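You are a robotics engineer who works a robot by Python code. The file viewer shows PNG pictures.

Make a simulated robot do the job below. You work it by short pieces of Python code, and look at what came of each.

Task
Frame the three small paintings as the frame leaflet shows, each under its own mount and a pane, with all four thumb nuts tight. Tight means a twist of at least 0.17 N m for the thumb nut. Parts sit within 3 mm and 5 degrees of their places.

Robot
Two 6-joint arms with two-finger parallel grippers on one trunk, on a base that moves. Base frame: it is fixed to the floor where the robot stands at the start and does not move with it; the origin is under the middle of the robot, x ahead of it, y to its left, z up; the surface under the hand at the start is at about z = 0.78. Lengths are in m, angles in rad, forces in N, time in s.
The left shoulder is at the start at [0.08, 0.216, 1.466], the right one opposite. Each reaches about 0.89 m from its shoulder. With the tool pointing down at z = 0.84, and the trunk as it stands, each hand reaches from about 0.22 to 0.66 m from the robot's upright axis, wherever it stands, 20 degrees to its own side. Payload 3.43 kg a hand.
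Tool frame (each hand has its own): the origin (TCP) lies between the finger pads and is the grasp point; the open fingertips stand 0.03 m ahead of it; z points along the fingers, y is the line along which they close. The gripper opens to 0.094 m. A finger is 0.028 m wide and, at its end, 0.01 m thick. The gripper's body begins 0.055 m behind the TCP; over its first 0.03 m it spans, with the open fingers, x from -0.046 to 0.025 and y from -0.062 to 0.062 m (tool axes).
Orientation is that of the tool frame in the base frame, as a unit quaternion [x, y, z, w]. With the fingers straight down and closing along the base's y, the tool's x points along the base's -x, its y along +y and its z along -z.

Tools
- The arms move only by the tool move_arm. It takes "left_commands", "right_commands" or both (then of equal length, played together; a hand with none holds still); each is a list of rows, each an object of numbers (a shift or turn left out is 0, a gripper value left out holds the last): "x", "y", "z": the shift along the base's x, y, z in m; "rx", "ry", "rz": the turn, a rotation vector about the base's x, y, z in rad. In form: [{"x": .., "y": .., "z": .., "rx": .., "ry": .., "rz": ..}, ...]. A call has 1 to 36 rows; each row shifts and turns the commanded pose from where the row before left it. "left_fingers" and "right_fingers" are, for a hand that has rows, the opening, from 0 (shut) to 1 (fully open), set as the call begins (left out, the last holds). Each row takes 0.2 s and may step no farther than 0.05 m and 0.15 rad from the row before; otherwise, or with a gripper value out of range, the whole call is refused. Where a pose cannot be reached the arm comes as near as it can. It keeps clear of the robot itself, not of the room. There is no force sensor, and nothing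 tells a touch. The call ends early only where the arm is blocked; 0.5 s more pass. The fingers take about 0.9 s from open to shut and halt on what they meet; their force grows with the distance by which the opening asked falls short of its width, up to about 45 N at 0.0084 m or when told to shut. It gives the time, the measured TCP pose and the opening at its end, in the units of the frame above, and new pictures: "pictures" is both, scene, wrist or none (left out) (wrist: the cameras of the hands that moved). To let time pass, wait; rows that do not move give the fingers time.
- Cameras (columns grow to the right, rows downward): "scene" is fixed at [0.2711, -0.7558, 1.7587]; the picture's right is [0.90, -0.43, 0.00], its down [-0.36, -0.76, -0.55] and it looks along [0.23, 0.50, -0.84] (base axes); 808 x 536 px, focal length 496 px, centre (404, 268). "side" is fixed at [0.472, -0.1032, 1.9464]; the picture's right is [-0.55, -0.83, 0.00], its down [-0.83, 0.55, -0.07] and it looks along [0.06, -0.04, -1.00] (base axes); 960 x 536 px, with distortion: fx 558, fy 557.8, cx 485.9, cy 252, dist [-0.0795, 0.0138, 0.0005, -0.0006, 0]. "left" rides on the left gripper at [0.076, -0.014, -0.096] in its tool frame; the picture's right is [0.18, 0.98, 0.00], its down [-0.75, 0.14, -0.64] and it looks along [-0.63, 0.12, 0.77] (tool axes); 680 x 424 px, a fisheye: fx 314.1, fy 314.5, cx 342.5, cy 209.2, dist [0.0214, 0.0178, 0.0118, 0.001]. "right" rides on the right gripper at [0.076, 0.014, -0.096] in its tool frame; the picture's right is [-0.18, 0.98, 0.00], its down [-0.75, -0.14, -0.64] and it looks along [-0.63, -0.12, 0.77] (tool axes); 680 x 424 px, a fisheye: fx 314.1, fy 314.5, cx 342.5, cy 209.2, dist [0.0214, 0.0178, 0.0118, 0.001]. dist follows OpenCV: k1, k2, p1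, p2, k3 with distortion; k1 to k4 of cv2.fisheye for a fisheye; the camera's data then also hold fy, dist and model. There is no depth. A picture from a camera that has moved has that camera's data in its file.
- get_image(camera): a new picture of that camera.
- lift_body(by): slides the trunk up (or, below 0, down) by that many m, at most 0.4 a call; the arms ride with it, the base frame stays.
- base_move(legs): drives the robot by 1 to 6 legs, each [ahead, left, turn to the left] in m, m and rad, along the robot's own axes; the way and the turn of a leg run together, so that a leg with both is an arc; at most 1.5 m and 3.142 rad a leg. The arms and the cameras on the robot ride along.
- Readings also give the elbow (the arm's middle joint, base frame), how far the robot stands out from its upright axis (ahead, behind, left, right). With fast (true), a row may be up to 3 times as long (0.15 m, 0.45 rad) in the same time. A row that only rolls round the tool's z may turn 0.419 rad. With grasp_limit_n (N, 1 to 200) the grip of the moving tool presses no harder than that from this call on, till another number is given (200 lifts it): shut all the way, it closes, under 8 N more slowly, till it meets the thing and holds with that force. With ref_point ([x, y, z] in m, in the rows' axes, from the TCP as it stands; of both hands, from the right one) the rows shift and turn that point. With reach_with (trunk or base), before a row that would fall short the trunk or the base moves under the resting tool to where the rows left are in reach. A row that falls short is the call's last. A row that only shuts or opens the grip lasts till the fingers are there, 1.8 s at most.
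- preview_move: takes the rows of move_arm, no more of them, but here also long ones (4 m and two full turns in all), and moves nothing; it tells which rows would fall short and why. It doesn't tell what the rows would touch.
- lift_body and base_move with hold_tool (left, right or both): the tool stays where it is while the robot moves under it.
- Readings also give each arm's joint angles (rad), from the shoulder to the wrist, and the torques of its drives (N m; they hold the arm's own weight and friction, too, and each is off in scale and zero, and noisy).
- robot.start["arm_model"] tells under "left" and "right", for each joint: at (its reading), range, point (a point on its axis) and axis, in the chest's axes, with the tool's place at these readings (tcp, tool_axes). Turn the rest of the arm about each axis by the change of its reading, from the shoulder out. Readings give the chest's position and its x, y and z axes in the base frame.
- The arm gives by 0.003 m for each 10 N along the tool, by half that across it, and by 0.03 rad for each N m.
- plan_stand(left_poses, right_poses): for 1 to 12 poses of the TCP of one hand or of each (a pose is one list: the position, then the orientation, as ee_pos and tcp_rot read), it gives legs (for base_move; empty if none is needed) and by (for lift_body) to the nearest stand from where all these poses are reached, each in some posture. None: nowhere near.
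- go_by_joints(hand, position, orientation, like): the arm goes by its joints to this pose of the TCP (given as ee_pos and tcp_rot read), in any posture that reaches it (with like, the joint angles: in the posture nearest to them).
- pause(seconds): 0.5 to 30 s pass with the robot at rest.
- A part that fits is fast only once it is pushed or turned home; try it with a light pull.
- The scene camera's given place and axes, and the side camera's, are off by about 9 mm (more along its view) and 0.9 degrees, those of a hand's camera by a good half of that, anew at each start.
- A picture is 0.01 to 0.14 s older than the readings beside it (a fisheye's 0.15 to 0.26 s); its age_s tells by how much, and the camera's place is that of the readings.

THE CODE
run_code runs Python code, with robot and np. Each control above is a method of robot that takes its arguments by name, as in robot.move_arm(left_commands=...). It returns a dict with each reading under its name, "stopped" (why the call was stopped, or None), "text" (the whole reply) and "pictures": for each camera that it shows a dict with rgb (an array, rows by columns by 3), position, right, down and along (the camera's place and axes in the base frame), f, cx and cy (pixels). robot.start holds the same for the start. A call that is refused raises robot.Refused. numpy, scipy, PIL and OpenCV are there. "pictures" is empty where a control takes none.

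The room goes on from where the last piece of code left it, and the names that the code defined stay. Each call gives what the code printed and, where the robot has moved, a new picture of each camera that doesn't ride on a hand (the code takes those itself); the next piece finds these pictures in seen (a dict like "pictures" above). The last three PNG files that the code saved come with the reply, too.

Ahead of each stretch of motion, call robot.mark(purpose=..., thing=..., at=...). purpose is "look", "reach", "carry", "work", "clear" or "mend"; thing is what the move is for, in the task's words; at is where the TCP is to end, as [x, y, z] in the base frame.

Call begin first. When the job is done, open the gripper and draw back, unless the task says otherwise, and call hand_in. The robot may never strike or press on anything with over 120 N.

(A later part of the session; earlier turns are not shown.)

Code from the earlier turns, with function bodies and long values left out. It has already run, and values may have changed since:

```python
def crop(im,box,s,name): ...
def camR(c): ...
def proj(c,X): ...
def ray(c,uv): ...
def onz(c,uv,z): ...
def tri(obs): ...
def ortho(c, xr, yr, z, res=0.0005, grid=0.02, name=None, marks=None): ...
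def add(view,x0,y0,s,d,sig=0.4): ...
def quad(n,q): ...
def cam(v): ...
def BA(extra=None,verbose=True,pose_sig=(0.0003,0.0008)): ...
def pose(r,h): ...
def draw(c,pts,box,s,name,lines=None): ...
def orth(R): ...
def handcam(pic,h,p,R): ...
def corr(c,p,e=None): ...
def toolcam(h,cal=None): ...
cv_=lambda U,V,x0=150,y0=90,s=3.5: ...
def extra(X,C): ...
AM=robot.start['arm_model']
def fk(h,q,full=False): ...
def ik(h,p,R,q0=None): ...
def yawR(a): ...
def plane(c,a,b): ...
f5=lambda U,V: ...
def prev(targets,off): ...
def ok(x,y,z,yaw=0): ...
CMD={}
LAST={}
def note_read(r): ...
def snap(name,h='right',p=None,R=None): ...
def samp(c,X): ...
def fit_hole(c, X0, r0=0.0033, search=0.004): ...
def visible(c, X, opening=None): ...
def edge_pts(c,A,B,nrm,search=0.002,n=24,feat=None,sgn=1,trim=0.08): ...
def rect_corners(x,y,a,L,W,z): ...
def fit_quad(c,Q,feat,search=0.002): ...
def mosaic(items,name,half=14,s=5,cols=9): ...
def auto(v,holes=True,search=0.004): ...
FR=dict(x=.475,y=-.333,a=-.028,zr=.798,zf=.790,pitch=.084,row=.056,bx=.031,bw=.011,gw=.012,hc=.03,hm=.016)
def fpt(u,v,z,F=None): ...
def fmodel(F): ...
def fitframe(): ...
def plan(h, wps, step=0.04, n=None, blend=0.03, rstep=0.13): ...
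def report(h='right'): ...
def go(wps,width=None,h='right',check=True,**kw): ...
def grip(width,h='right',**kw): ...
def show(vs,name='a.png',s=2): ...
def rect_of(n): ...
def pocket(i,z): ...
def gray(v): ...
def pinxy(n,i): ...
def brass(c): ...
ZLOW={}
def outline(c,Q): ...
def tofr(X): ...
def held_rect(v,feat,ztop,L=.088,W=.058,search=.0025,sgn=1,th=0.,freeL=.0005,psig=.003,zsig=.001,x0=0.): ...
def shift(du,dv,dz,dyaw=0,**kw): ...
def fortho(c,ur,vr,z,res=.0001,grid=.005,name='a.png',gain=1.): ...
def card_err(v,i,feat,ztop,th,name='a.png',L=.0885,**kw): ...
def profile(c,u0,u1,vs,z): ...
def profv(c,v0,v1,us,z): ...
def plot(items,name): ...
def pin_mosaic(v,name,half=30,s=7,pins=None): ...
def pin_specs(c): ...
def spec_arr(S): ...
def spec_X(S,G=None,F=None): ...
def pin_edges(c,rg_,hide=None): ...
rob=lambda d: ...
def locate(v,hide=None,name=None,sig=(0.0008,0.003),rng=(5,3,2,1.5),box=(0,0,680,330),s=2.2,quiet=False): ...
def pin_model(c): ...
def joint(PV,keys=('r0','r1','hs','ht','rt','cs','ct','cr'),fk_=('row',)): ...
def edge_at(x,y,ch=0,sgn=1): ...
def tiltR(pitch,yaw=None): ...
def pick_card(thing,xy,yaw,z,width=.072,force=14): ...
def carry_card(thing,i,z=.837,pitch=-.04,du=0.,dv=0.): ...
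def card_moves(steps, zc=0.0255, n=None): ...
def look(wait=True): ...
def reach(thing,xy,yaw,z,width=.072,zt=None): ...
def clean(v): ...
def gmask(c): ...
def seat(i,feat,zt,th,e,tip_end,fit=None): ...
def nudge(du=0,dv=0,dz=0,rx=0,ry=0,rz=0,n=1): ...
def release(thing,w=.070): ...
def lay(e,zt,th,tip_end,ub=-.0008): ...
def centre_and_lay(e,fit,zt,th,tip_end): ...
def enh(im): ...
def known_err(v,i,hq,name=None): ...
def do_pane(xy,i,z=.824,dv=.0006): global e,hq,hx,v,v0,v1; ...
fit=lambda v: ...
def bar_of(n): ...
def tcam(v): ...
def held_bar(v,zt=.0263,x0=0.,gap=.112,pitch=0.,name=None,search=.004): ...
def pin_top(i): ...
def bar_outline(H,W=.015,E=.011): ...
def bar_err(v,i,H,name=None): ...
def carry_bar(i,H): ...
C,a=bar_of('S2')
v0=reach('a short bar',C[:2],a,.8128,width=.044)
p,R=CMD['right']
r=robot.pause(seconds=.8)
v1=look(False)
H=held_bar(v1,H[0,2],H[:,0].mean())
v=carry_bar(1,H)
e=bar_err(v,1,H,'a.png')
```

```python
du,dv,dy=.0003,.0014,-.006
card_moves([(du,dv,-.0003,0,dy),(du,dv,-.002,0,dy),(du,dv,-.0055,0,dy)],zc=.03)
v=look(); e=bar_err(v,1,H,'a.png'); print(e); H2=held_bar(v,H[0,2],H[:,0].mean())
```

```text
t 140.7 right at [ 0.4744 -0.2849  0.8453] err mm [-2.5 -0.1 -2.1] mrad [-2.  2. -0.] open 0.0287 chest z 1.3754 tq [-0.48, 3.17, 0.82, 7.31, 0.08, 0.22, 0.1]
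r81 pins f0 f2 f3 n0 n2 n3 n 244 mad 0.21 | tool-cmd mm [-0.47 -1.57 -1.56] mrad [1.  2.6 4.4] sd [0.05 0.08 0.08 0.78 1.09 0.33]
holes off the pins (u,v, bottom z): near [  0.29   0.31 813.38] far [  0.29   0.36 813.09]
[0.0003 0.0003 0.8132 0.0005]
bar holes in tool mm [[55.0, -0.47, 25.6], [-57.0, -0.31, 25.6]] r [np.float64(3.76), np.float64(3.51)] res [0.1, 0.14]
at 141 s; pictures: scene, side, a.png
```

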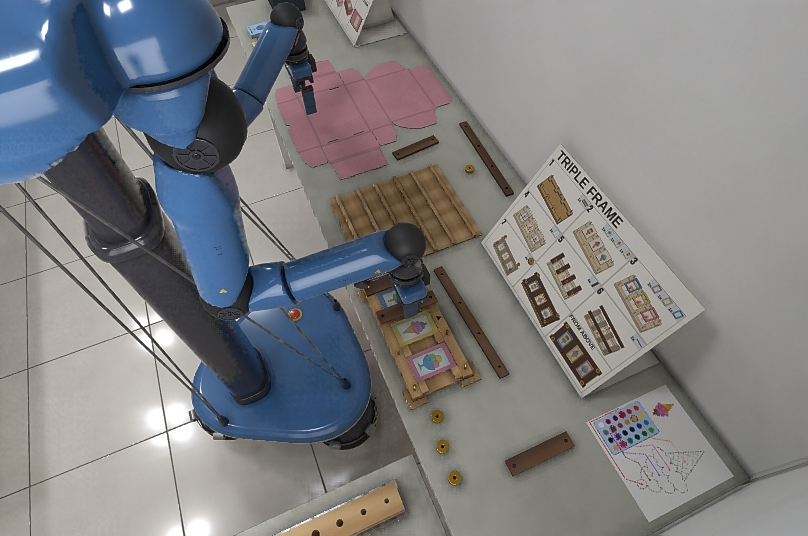

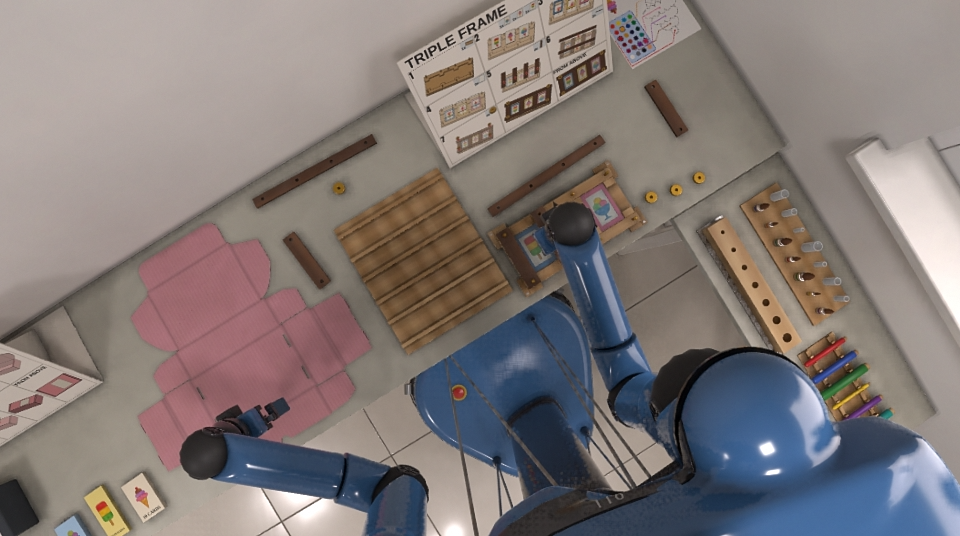

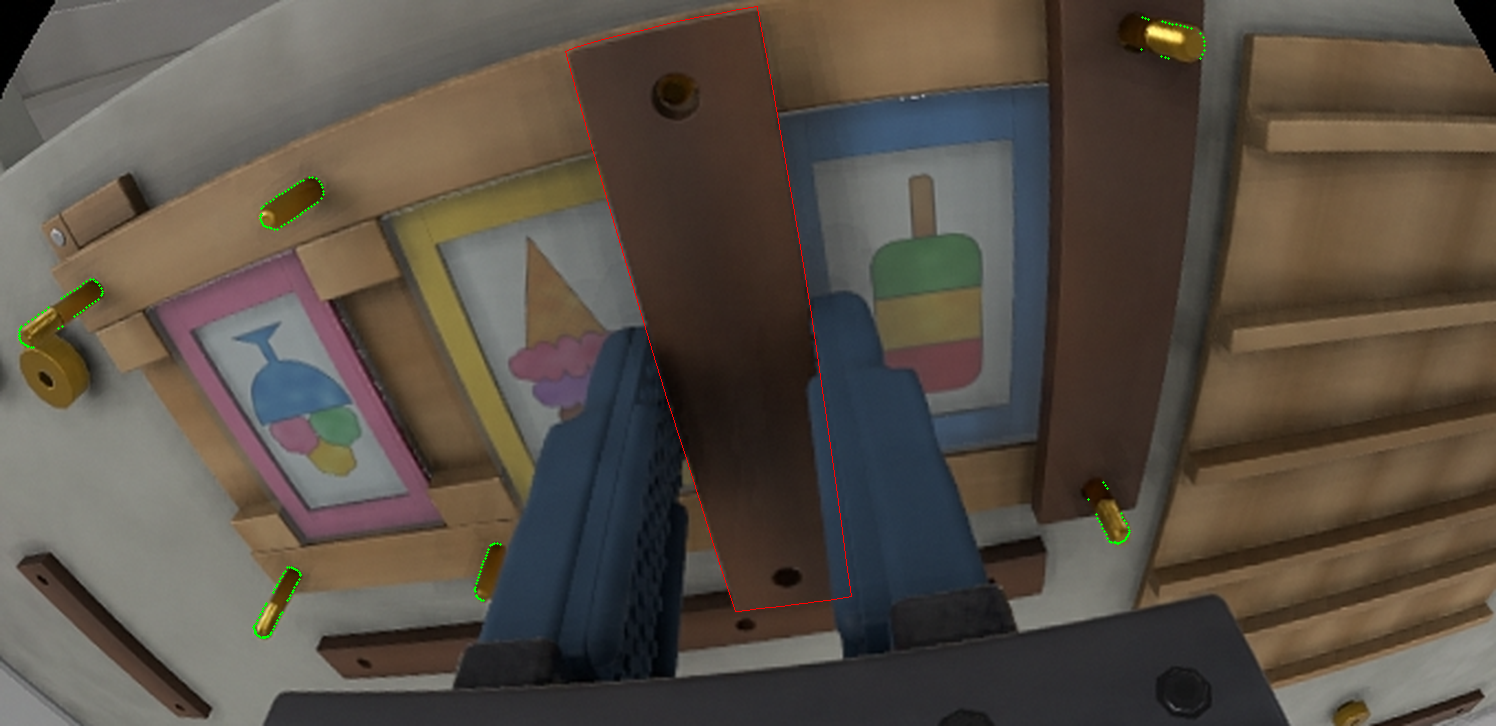

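```python
shift(-.0002,-.0002,FR['zr']-e[2]+.0001,0,n=4)
v=look(); e=bar_err(v,1,H,'a.png'); print(e); H2=held_bar(v,H[0,2],H[:,0].mean())
```

```text
t 142.2 right at [ 0.4755 -0.2849  0.8307] err mm [-1.2  0.1 -1.7] mrad [-5.9  4.1 -0. ] open 0.0287 chest z 1.3750 tq [-0.14, 2.61, 0.73, 6.63, 0.66, 0.1, 0.11]
r82 pins f0 f1 f2 f3 n0 n2 n3 n 233 mad 0.24 | tool-cmd mm [-0.32 -1.23 -0.84] mrad [-0.7  3.4  5.6] sd [0.04 0.07 0.07 0.76 1.03 0.32]
holes off the pins (u,v, bottom z): near [  0.21   0.34 799.17] far [  0.21   0.52 798.79]
[0.0002 0.0004 0.799  0.0016]
bar holes in tool mm [[52.13, 3.16, 27.83], [-59.8, -0.62, 27.83]] r [np.float64(2.66), np.float64(3.81)] res [0.46, 0.24]
at 143 s; pictures: scene, side, a.png
```

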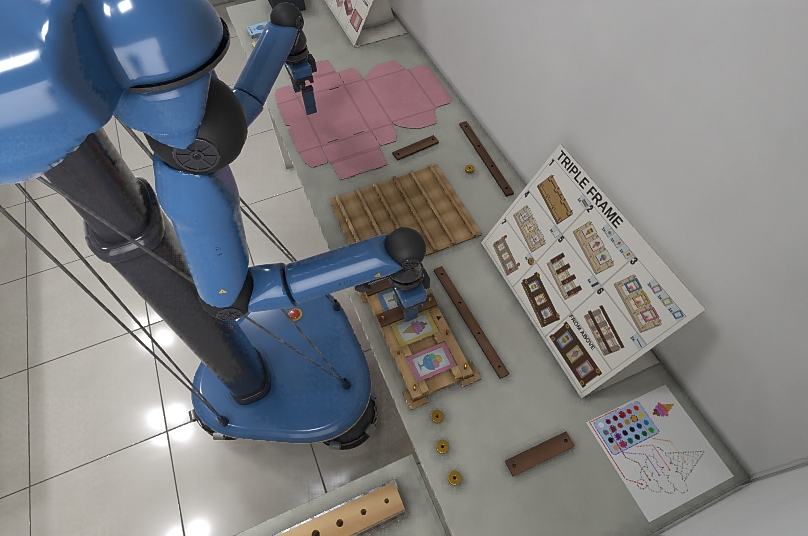

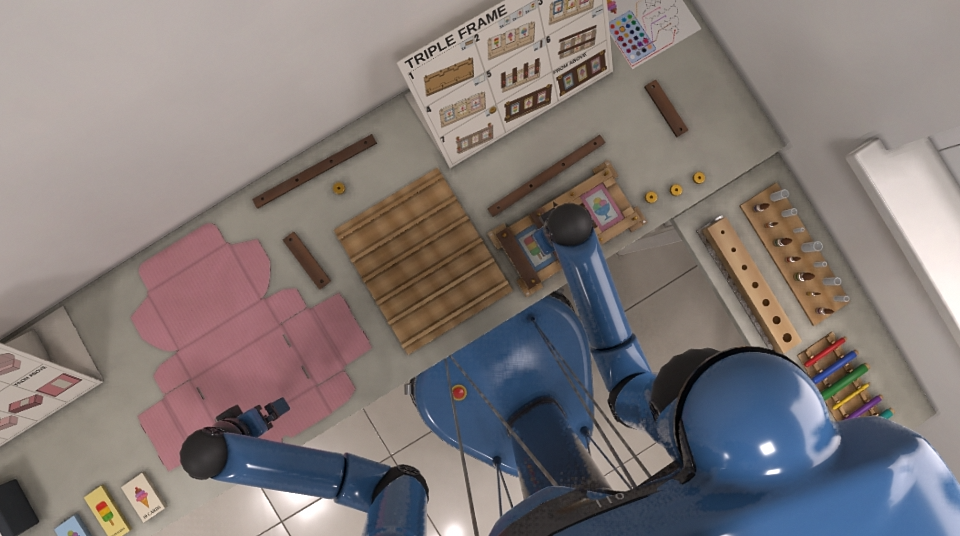

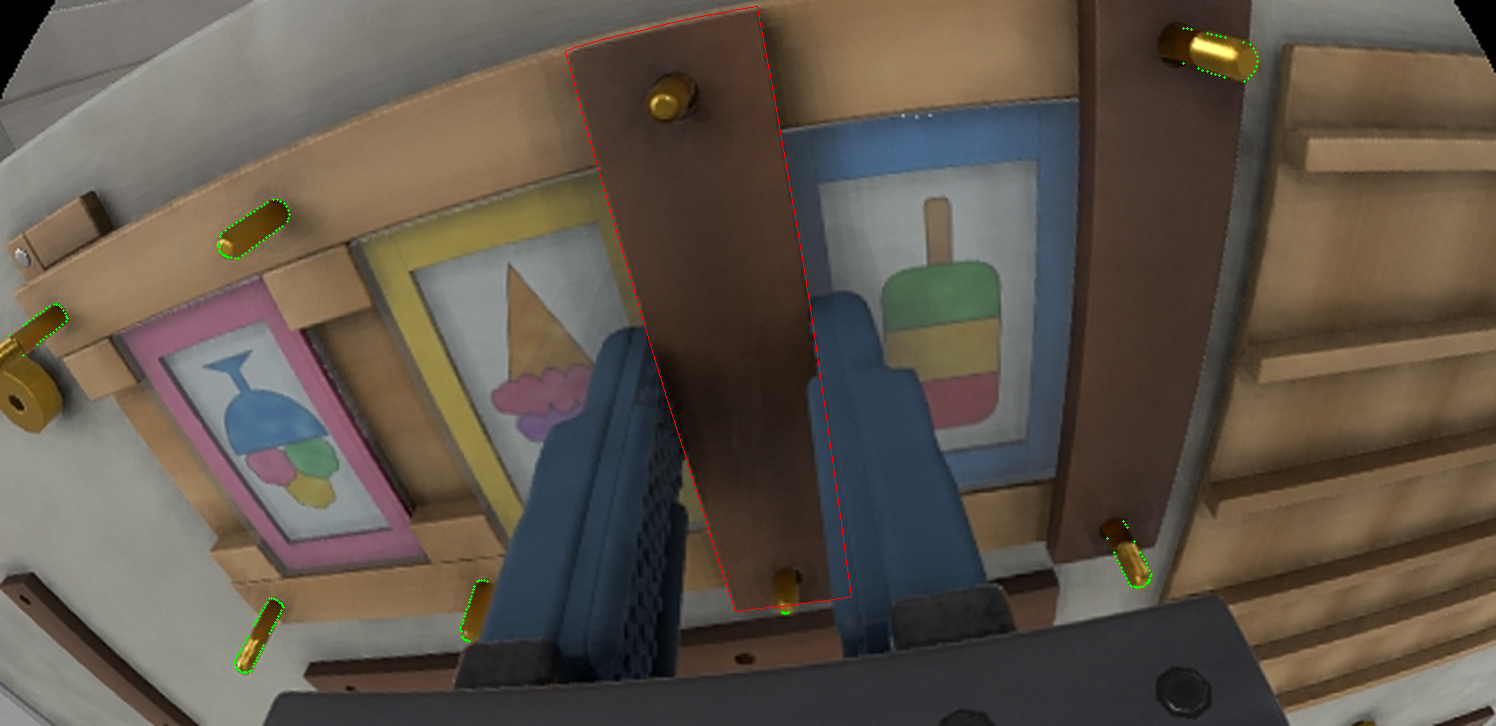

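```python
vr=release('a short bar',.044)
ZLOW[('n',1)]=FR['zr']+.007; ZLOW[('f',1)]=FR['zr']+.007
C,a=bar_of('S3'); v0=reach('a short bar',C[:2]+[.001,0],a,.8138,width=.044)
H=held_bar(v0); show([vr,v0],'a.png')
```

```text
t 143.5 right at [ 0.4753 -0.2833  0.831 ] err mm [-1.4  1.7 -1.4] mrad [-1.9  4.   4. ] open 0.0439 chest z 1.3757 tq [0.35, 3.5, 0.72, 7.15, -0.05, 0.0, 0.02]
t 147.1 right at [ 0.5751 -0.6571  0.8128] err mm [-2.7  3.  -1. ] mrad [-1.9  4.  -6.9] open 0.0439 chest z 1.3757 tq [0.26, 18.3, 0.76, 6.66, -0.09, 0.12, 0.02]
bar holes in tool mm [[55.14, -1.76, 27.47], [-56.86, -1.47, 27.47]] r [np.float64(3.74), np.float64(3.61)] res [0.06, 0.19]
at 148 s; pictures: scene, side, a.png
```

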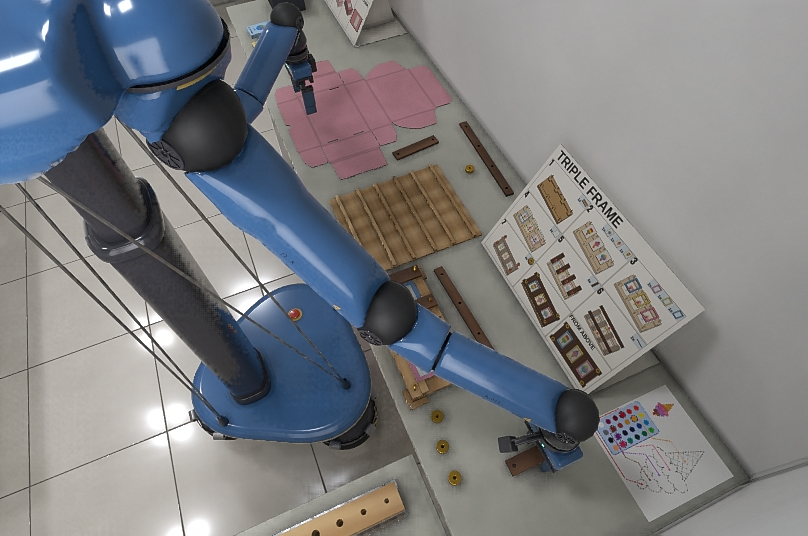

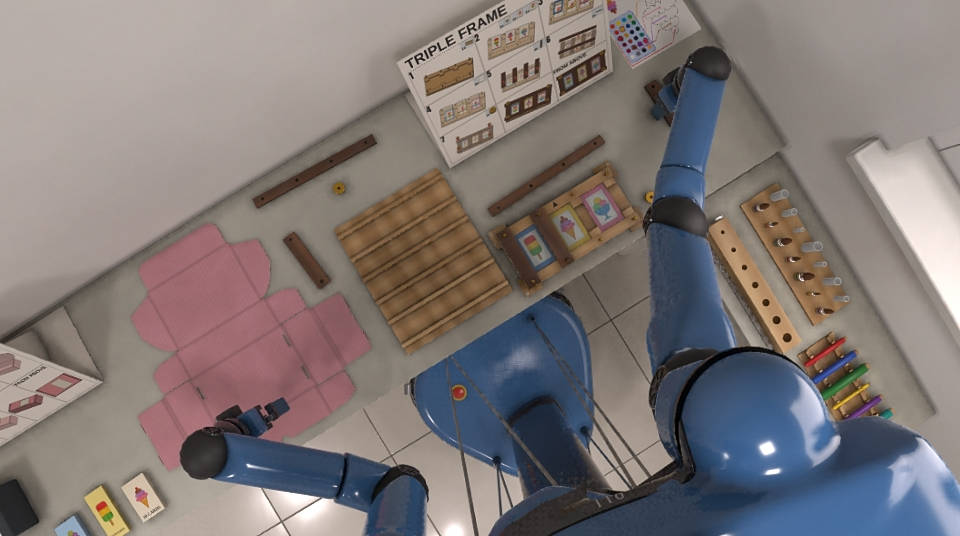

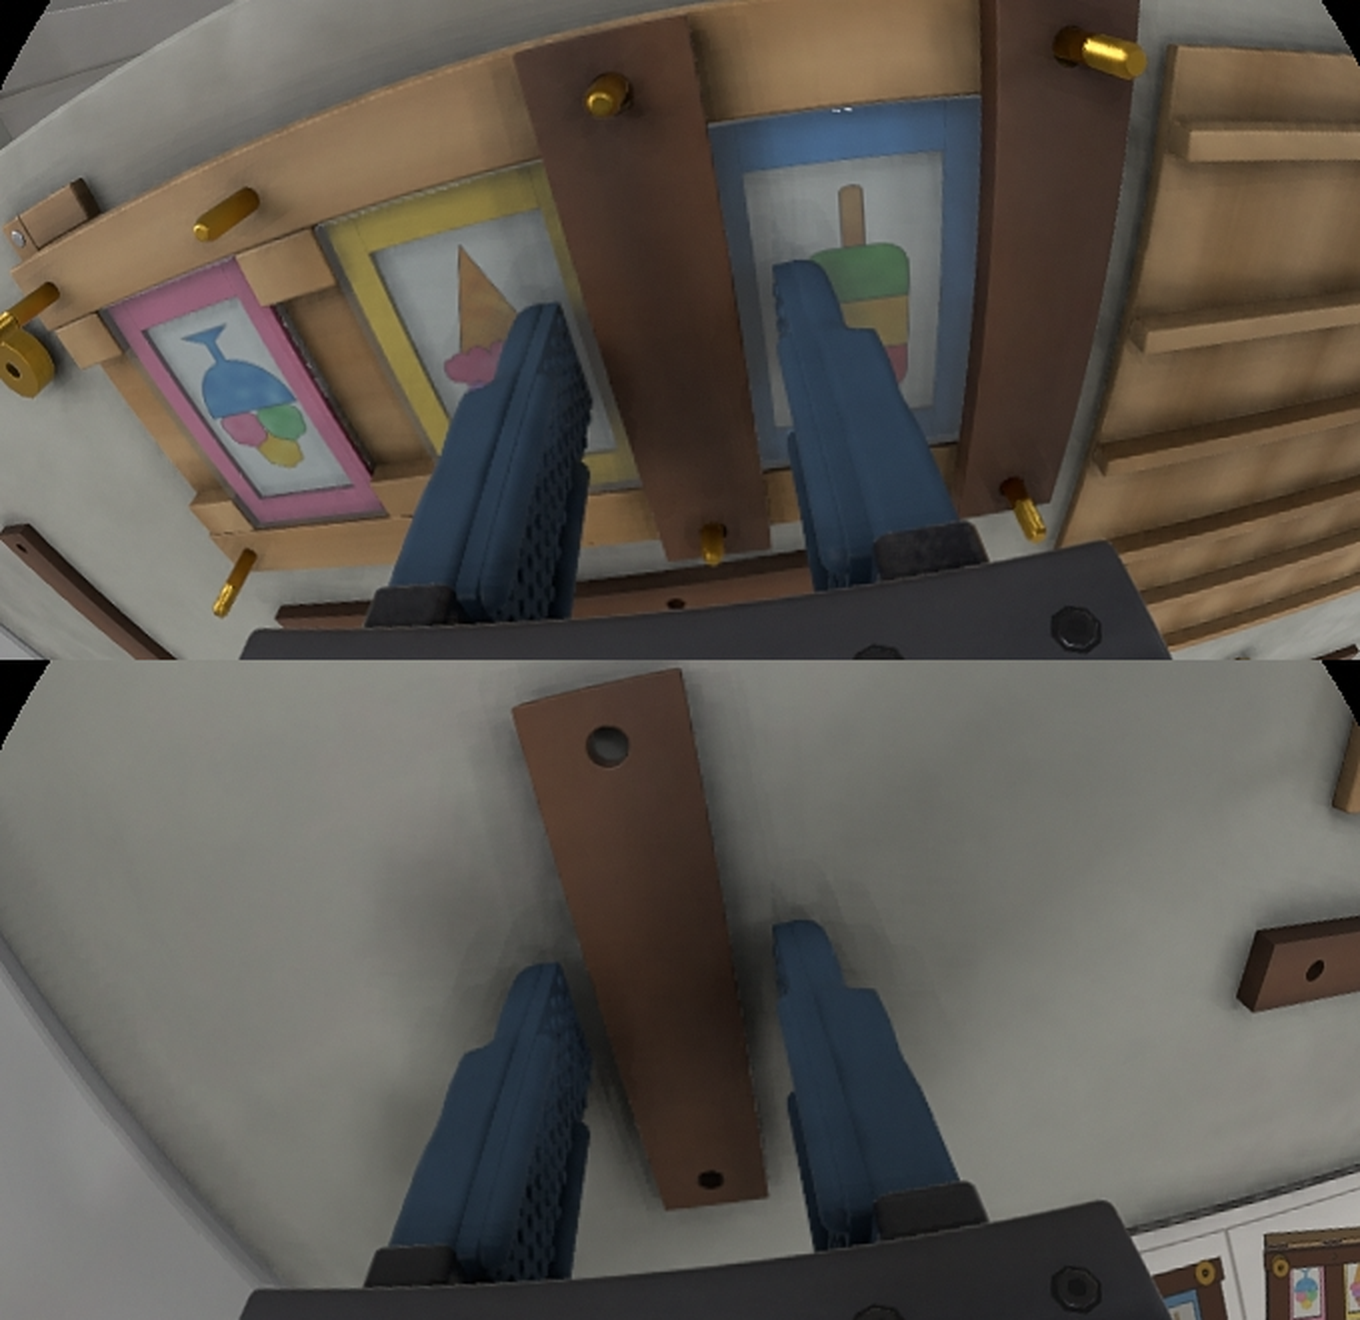

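```python
p,R=CMD['right']
go([(p+[0,-.001,-.0008],R)],width=0,n=1,grasp_limit_n=25,check=False)
note_read(robot.pause(seconds=.5)); report()
v1=look(False); H=held_bar(v1,H[0,2],H[:,0].mean())
assert .027<LAST['right_opening']<.031
v=carry_bar(3,H); H=held_bar(v,H[0,2],H[:,0].mean()); e=bar_err(v,3,H,'a.png'); print(e)
```

```text
t 148.7 right at [ 0.5764 -0.6594  0.8126] err mm [-1.4  1.7 -0.4] mrad [-1.9  4.   3.1] open 0.0290 chest z 1.3757 tq [-0.24, 18.54, 0.86, 6.76, -0.07, 0.12, 0.06]
t 149.2 right at [ 0.5754 -0.6584  0.8118] err mm [-2.4  2.7 -1.2] mrad [-1.9  4.   3.1] open 0.0291 chest z 1.3758 tq [-0.09, 17.88, 0.74, 6.6, -0.07, -0.01, 0.03]
bar holes in tool mm [[55.95, -0.3, 26.3], [-56.05, -0.37, 26.3]] r [np.float64(3.75), np.float64(3.55)] res [0.06, 0.21]
t 151.6 right at [ 0.4707 -0.4555  0.86  ] err mm [-1.7 -1.3 -2.4] mrad [-1.9  6.   4. ] open 0.0291 chest z 1.3758 tq [0.19, 7.55, 0.85, 7.22, -0.08, 0.07, 0.05]
bar holes in tool mm [[55.99, -0.38, 26.33], [-56.01, -0.38, 26.33]] r [np.float64(3.79), np.float64(3.5)] res [0.11, 0.17]
r86 pins f0 f1 f2 n1 n2 n 152 mad 0.15 | tool-cmd mm [-0.98 -2.19 -1.79] mrad [2.9 4.9 6.9] sd [0.13 0.11 0.25 1.72 1.63 0.7 ]
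holes off the pins (u,v, bottom z): near [ -0.62  -2.09 827.54] far [ -0.62  -1.32 826.98]
[-0.0006 -0.0017  0.8273  0.0069]
at 152 s; pictures: scene, side, a.png
```

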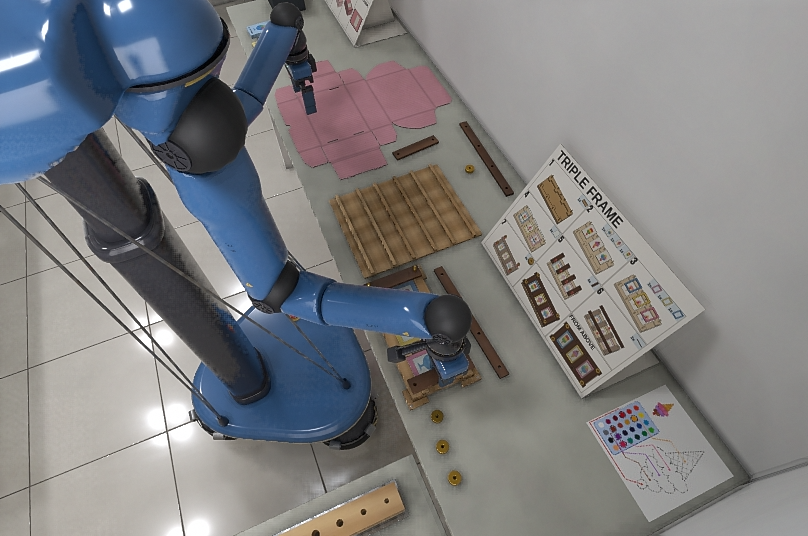

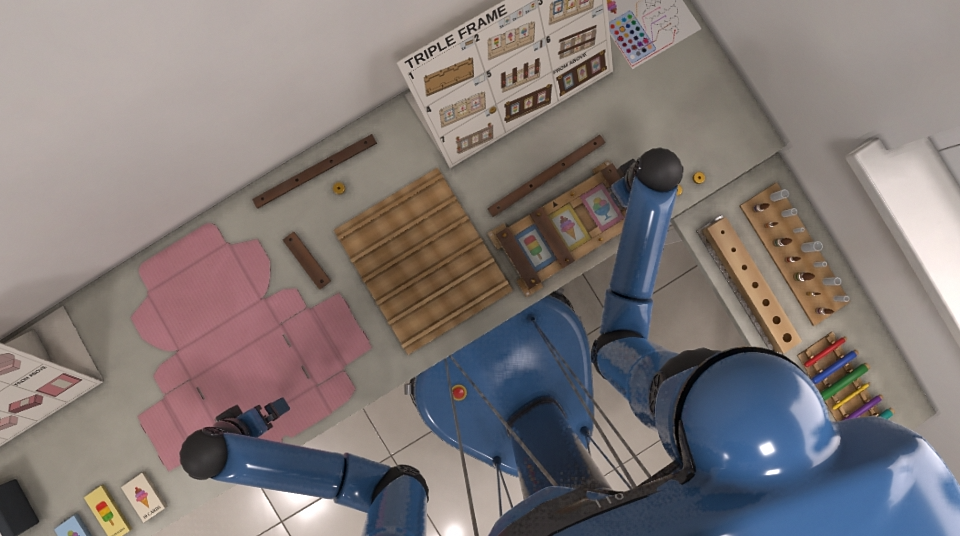

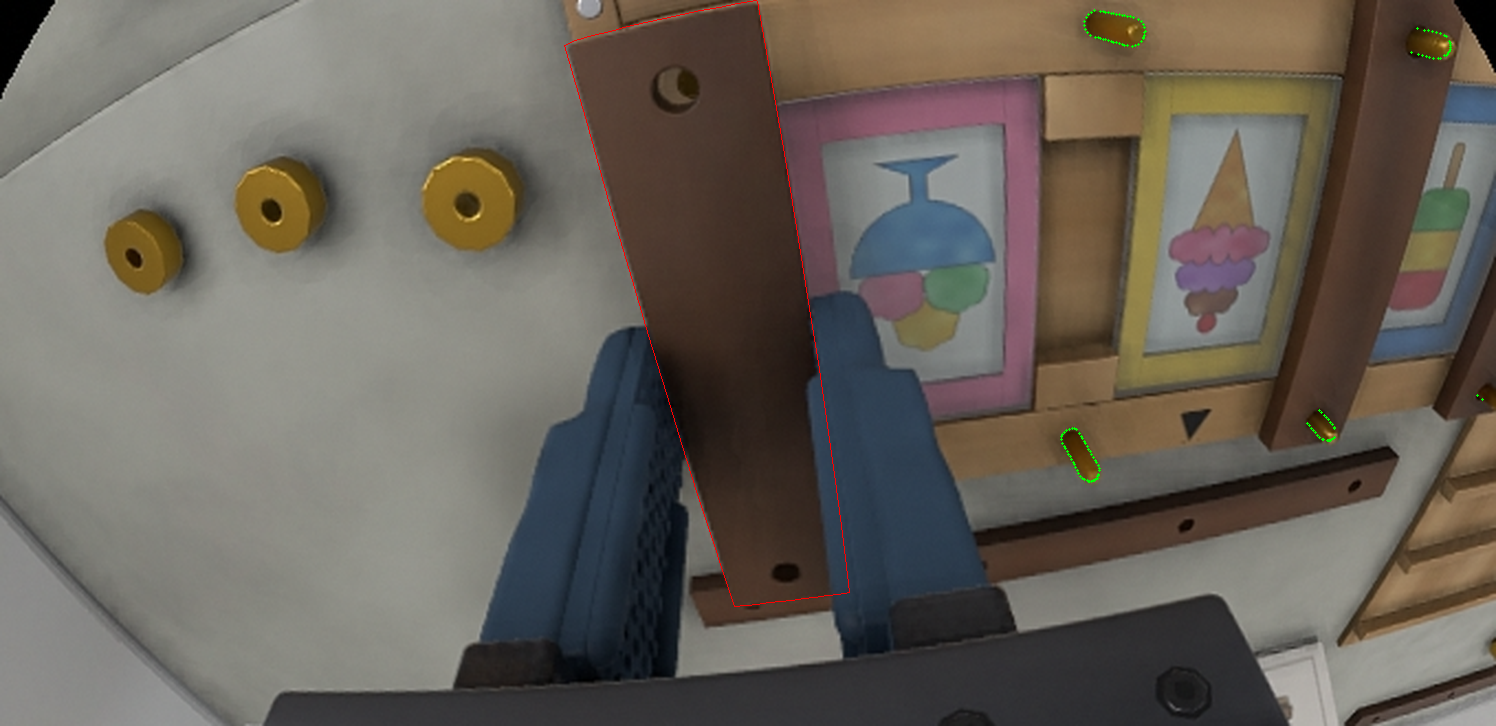

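```python
VN_view=v
du,dv,dy=.0003,.0013,-.006
card_moves([(du,dv,-.0003,0,dy),(du,dv,-.002,0,dy),(du,dv,-.0052,0,dy)],zc=.03)
v=look(); e=bar_err(v,3,H,'a.png'); print(e); H2=held_bar(v,H[0,2],H[:,0].mean())
```

```text
t 152.9 right at [ 0.4704 -0.4545  0.8571] err mm [-2.4 -1.6 -0.1] mrad [-3.9  4.1 -0. ] open 0.0291 chest z 1.3757 tq [-0.53, 6.71, 0.83, 6.94, -0.09, 0.12, 0.07]
r87 pins f0 f1 f2 n1 n2 n 142 mad 0.17 | tool-cmd mm [-0.5  -1.54  0.22] mrad [0.2 4.6 5.4] sd [0.13 0.1  0.25 1.7  1.61 0.72]
holes off the pins (u,v, bottom z): near [  0.15   0.2  824.32] far [  0.15   0.13 823.8 ]
[ 0.0001  0.0002  0.8241 -0.0006]
bar holes in tool mm [[55.95, -0.39, 26.35], [-56.05, -0.39, 26.35]] r [np.float64(3.76), np.float64(3.51)] res [0.33, 0.16]
at 153 s; pictures: scene, side, a.png
```

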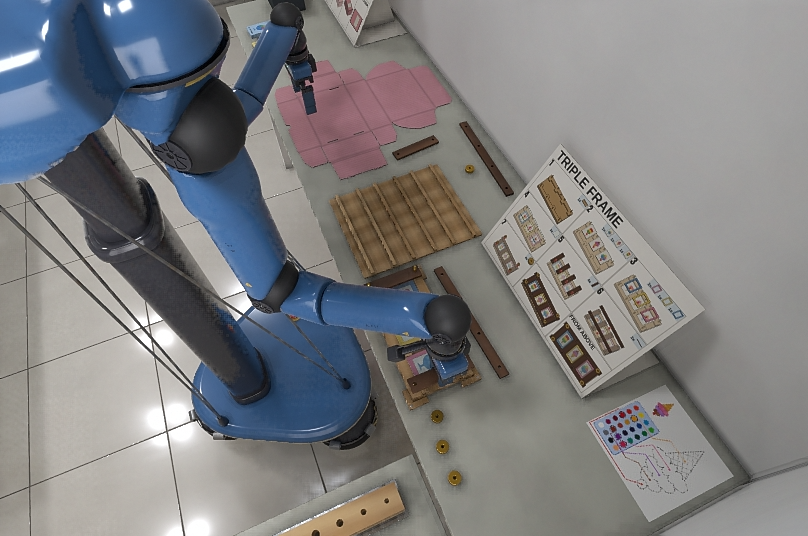

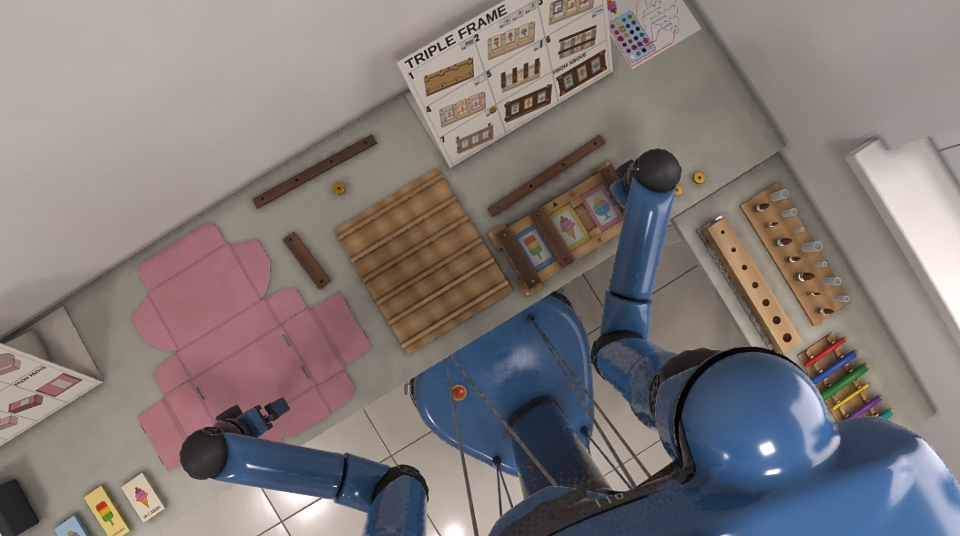

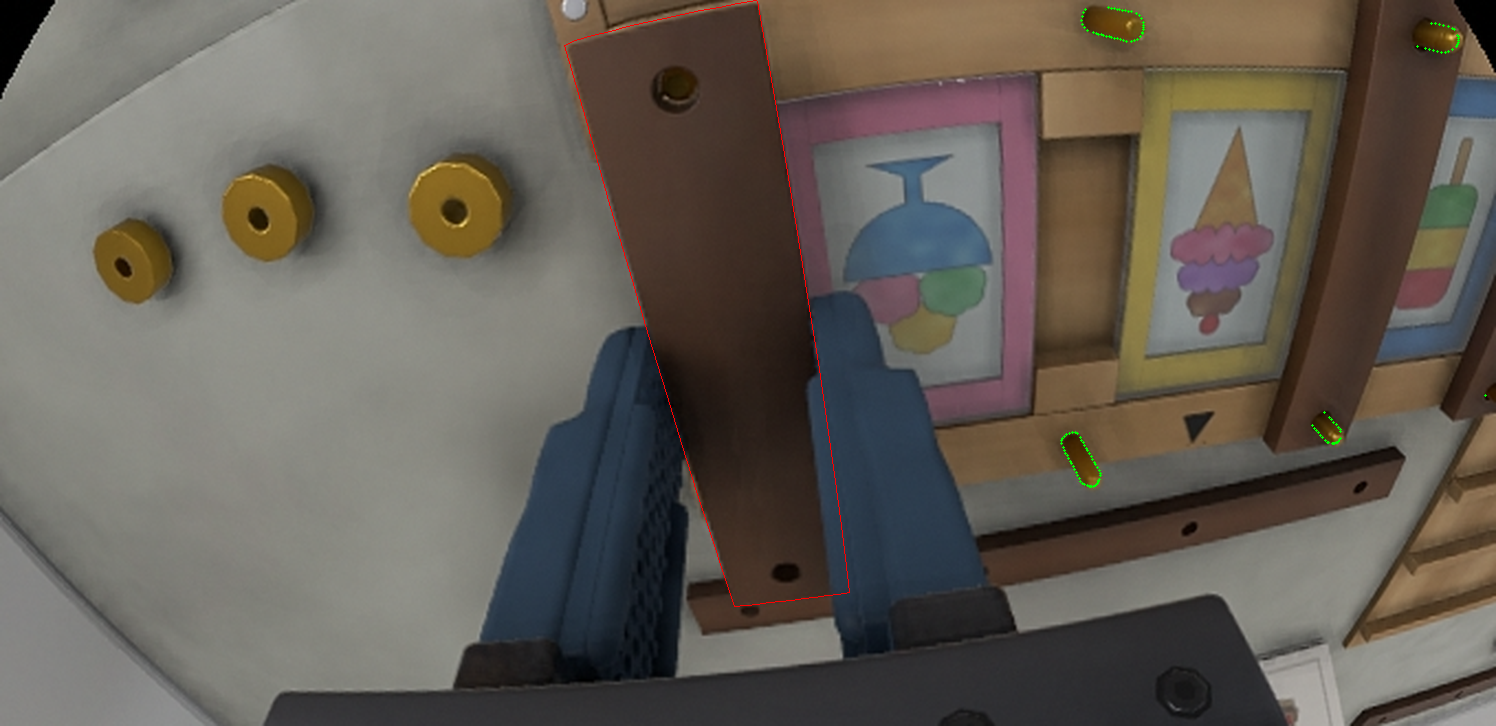

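```python
shift(0,0,-.004,0,n=2)
v=look(); e=bar_err(v,3,H,'a.png'); print(e)
```

```text
t 154.2 right at [ 0.4716 -0.4533  0.8533] err mm [-1.2 -0.4  0.1] mrad [-1.9  4.  -0. ] open 0.0291 chest z 1.3757 tq [-0.32, 6.63, 0.86, 6.84, -0.08, 0.14, 0.06]
r88 pins f1 f2 n1 n2 n 153 mad 0.23 | tool-cmd mm [-0.28 -1.75 -0.63] mrad [2.8 5.9 5.7] sd [0.12 0.1  0.24 1.62 1.55 0.71]
holes off the pins (u,v, bottom z): near [  0.33   0.07 819.55] far [  0.33   0.03 818.89]
[ 0.0003  0.      0.8192 -0.0003]
at 155 s; pictures: scene, side, a.png
```

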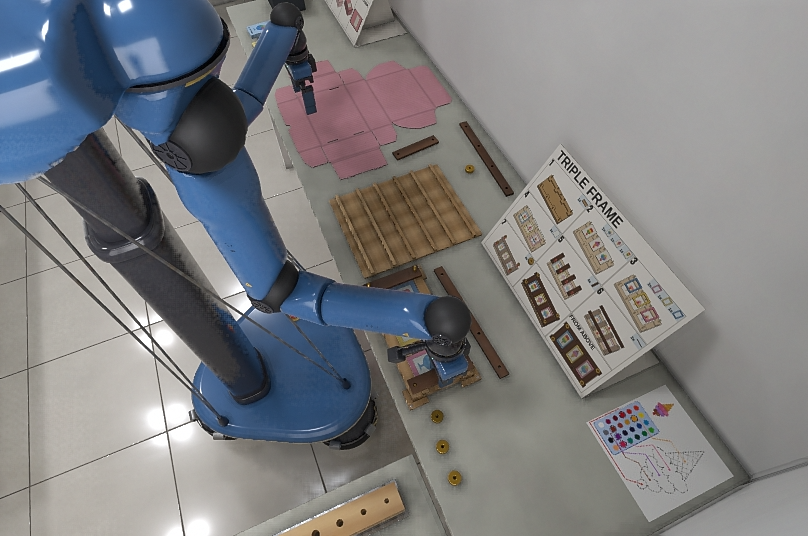

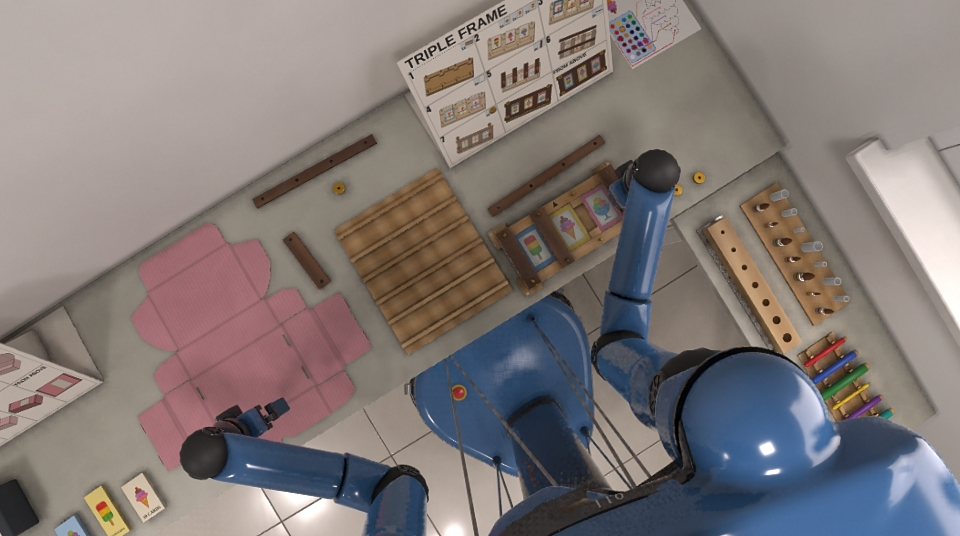

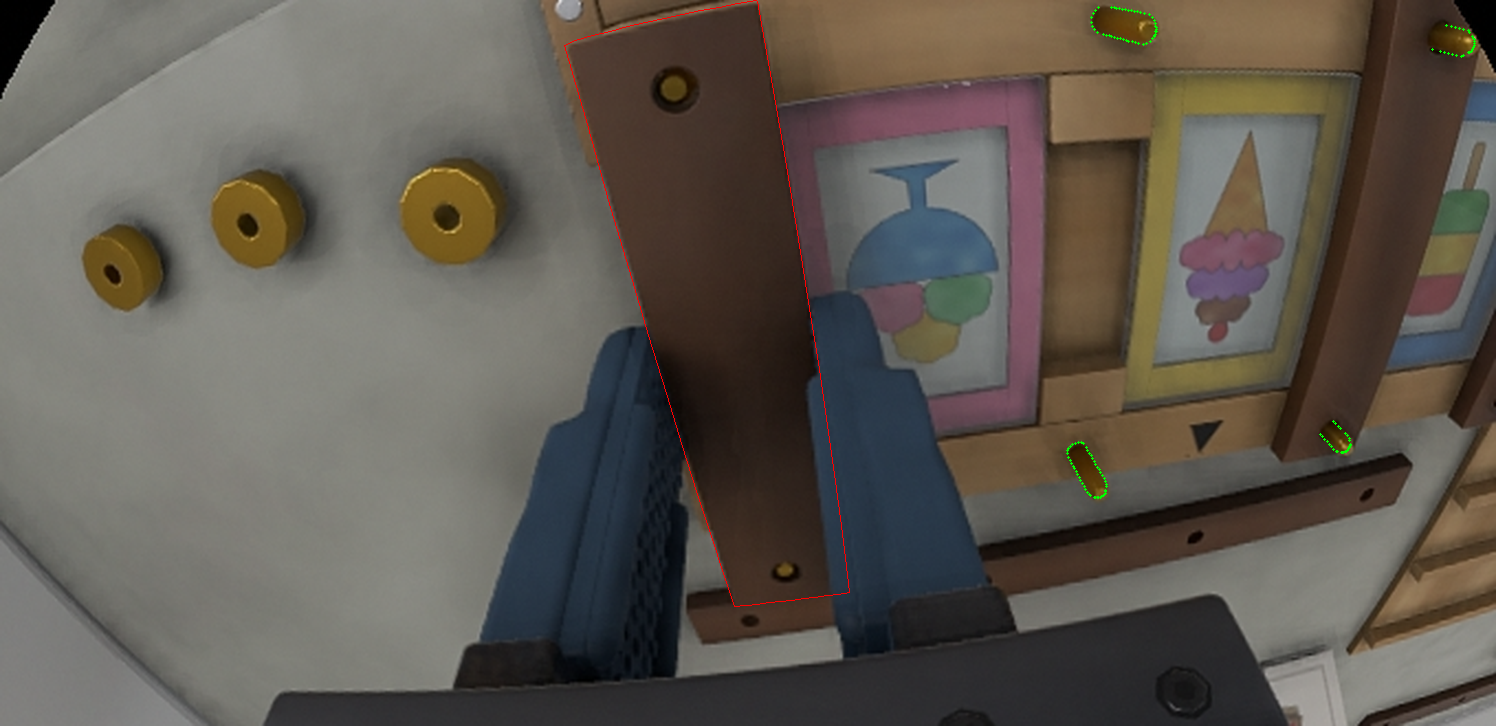

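```python
shift(-.0002,0,FR['zr']-e[2]+.0002,0,n=4)
v=look(); e=bar_err(v,3,H,'a.png'); print(e)
```

```text
t 155.8 right at [ 0.4716 -0.4529  0.832 ] err mm [-1.  -0.  -0.3] mrad [-1.9  4.  -0. ] open 0.0291 chest z 1.3758 tq [0.23, 6.4, 0.83, 7.26, -0.05, 0.09, 0.08]
r89 pins f1 f2 f3 n2 n 144 mad 0.19 | tool-cmd mm [-0.45 -1.33  0.14] mrad [-1.1 -0.3  5.3] sd [0.1  0.1  0.16 1.44 1.84 0.97]
holes off the pins (u,v, bottom z): near [  0.16   0.39 799.11] far [  0.16   0.3  799.15]
[ 0.0002  0.0003  0.7991 -0.0008]
at 156 s; pictures: scene, side, a.png
```

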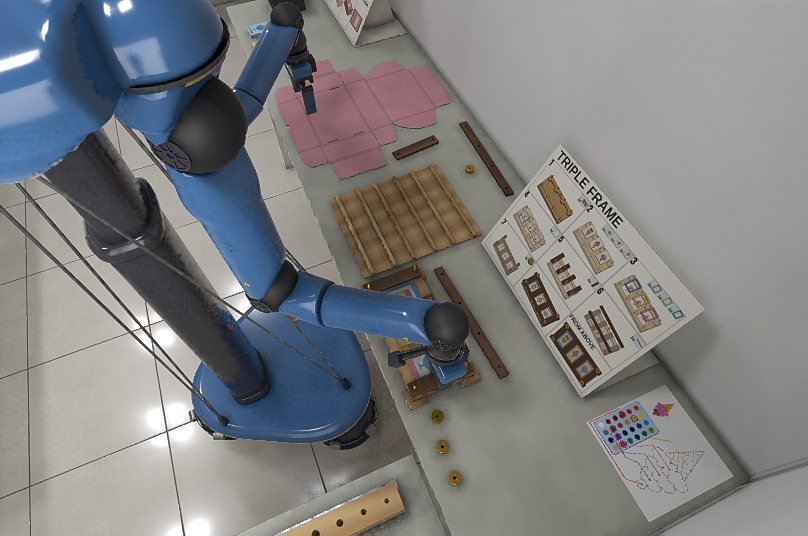

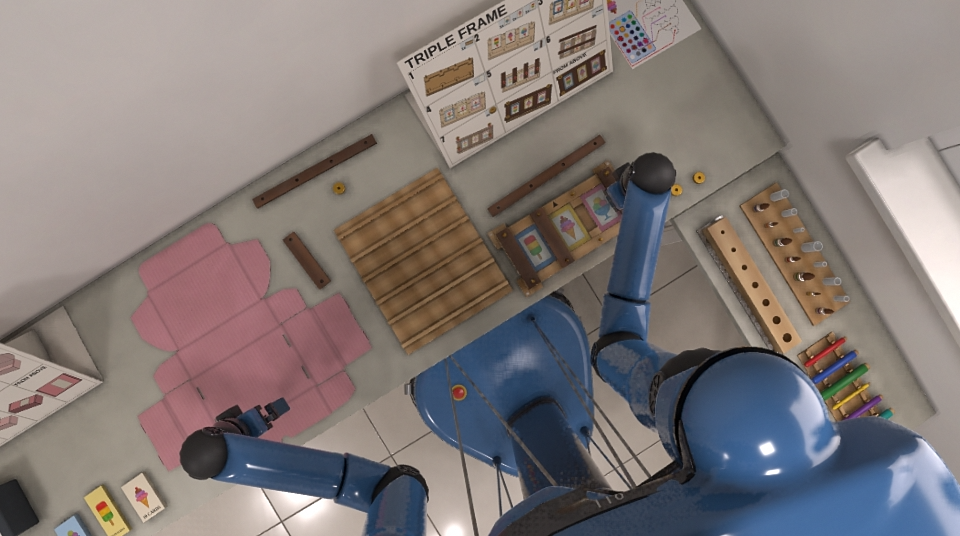

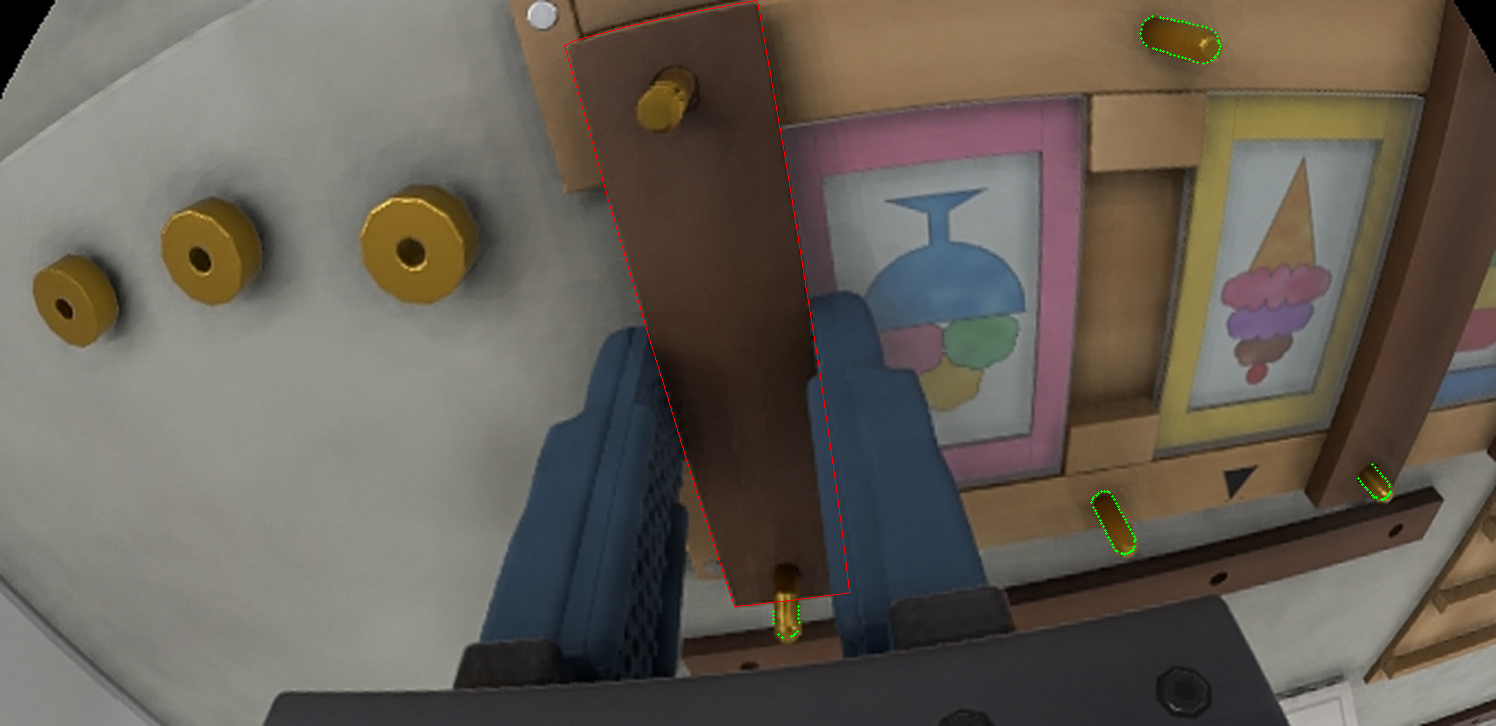

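```python
vr=release('a short bar',.044)
ZLOW[('n',3)]=FR['zr']+.007; ZLOW[('f',3)]=FR['zr']+.007
print({k:v for k,v in LAST.items() if k not in('pictures','text')})
print(AM['right'])
show([vr],'a.png')
```

```text
t 157.0 right at [ 0.4717 -0.4529  0.8317] err mm [-0.9 -0.  -0.6] mrad [-1.9  4.  -0. ] open 0.0440 chest z 1.3757 tq [-0.39, 7.04, 0.76, 6.83, -0.12, 0.04, 0.07]
{'stopped': None, 't': 157.0, 'left_ee_pos': [0.489, 0.3992, 0.8943], 'left_tcp_rot': [0.0, 1.0, -0.001, 0.0], 'left_opening': 0.0939, 'left_joint angles': [0.679, -0.058, 0.0, 2.021, 0.0, -1.965, -0.679], 'left_joint torques': [0.57, 7.69, 0.56, 7.17, 0.03, -0.01, -0.03], 'left_elbow': [0.2495, 0.2051, 1.012], 'right_ee_pos': [0.4717, -0.4529, 0.8317], 'right_tcp_rot': [0.018, 1.0, -0.001, -0.002], 'right_opening': 0.044, 'right_joint angles': [0.747, -0.099, 0.0, 1.868, -0.005, -1.768, -0.712], 'right_joint torques': [-0.39, 7.04, 0.76, 6.83, -0.12, 0.04, 0.07], 'right_elbow': [0.2379, -0.2329, 1.0087], "right joints allow a turn about the tool's z of": [3.665, -2.269], 'trunk travel left (down, up)': [-0.707, 0.133], 'robot x, y, heading': [0.1563, -0.0196, 0.001], 'stands out': [0.386, 0.358, 0.481, 0.487], 'chest position': [0.1567, -0.0201, 1.3757], 'chest axes': [[1.0, -0.0001, -0.0002], [0.0001, 1.0, 0.0], [0.0002, 0.0, 1.0]]}
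{'at': [0.02915, -0.04992, 0.0, 2.06036, -0.00017, -2.0101, -0.02932], 'range': [[-1.8675, 1.8675], [-1.15192, 2.16421], [0.0, 0.0], [0.03491, 2.56563], [-2.86234, 2.86234], [-2.00713, 2.00713], [-3.00197, 3.00197]], 'point': [[0.0797, -0.2156, 0.1021], [0.0797, -0.2156, 0.0002], [0.0743, -0.2155, -0.1084], [0.0986, -0.2162, -0.3636], [0.2063, -0.2193, -0.3538], [0.4016, -0.225, -0.2619], [0.4016, -0.225, -0.3319]], 'axis': [[0.0002, 0.0, -1.0], [-0.0291, -0.9996, 0.0], [0.0, 0.0, 0.0], [-0.0291, -0.9996, 0.0], [0.9044, -0.0264, 0.4258], [-0.0292, -0.9996, 0.0001], [0.0006, -0.0001, -1.0]], 'slides': [False, False, False, False, False, False, False], 'tcp': [0.4017, -0.225, -0.4669], 'tool_axes': [[-1.0, -0.0001, -0.0006], [-0.0001, 1.0, -0.0001], [0.0006, -0.0001, -1.0]]}
at 157 s; pictures: scene, side, a.png
```

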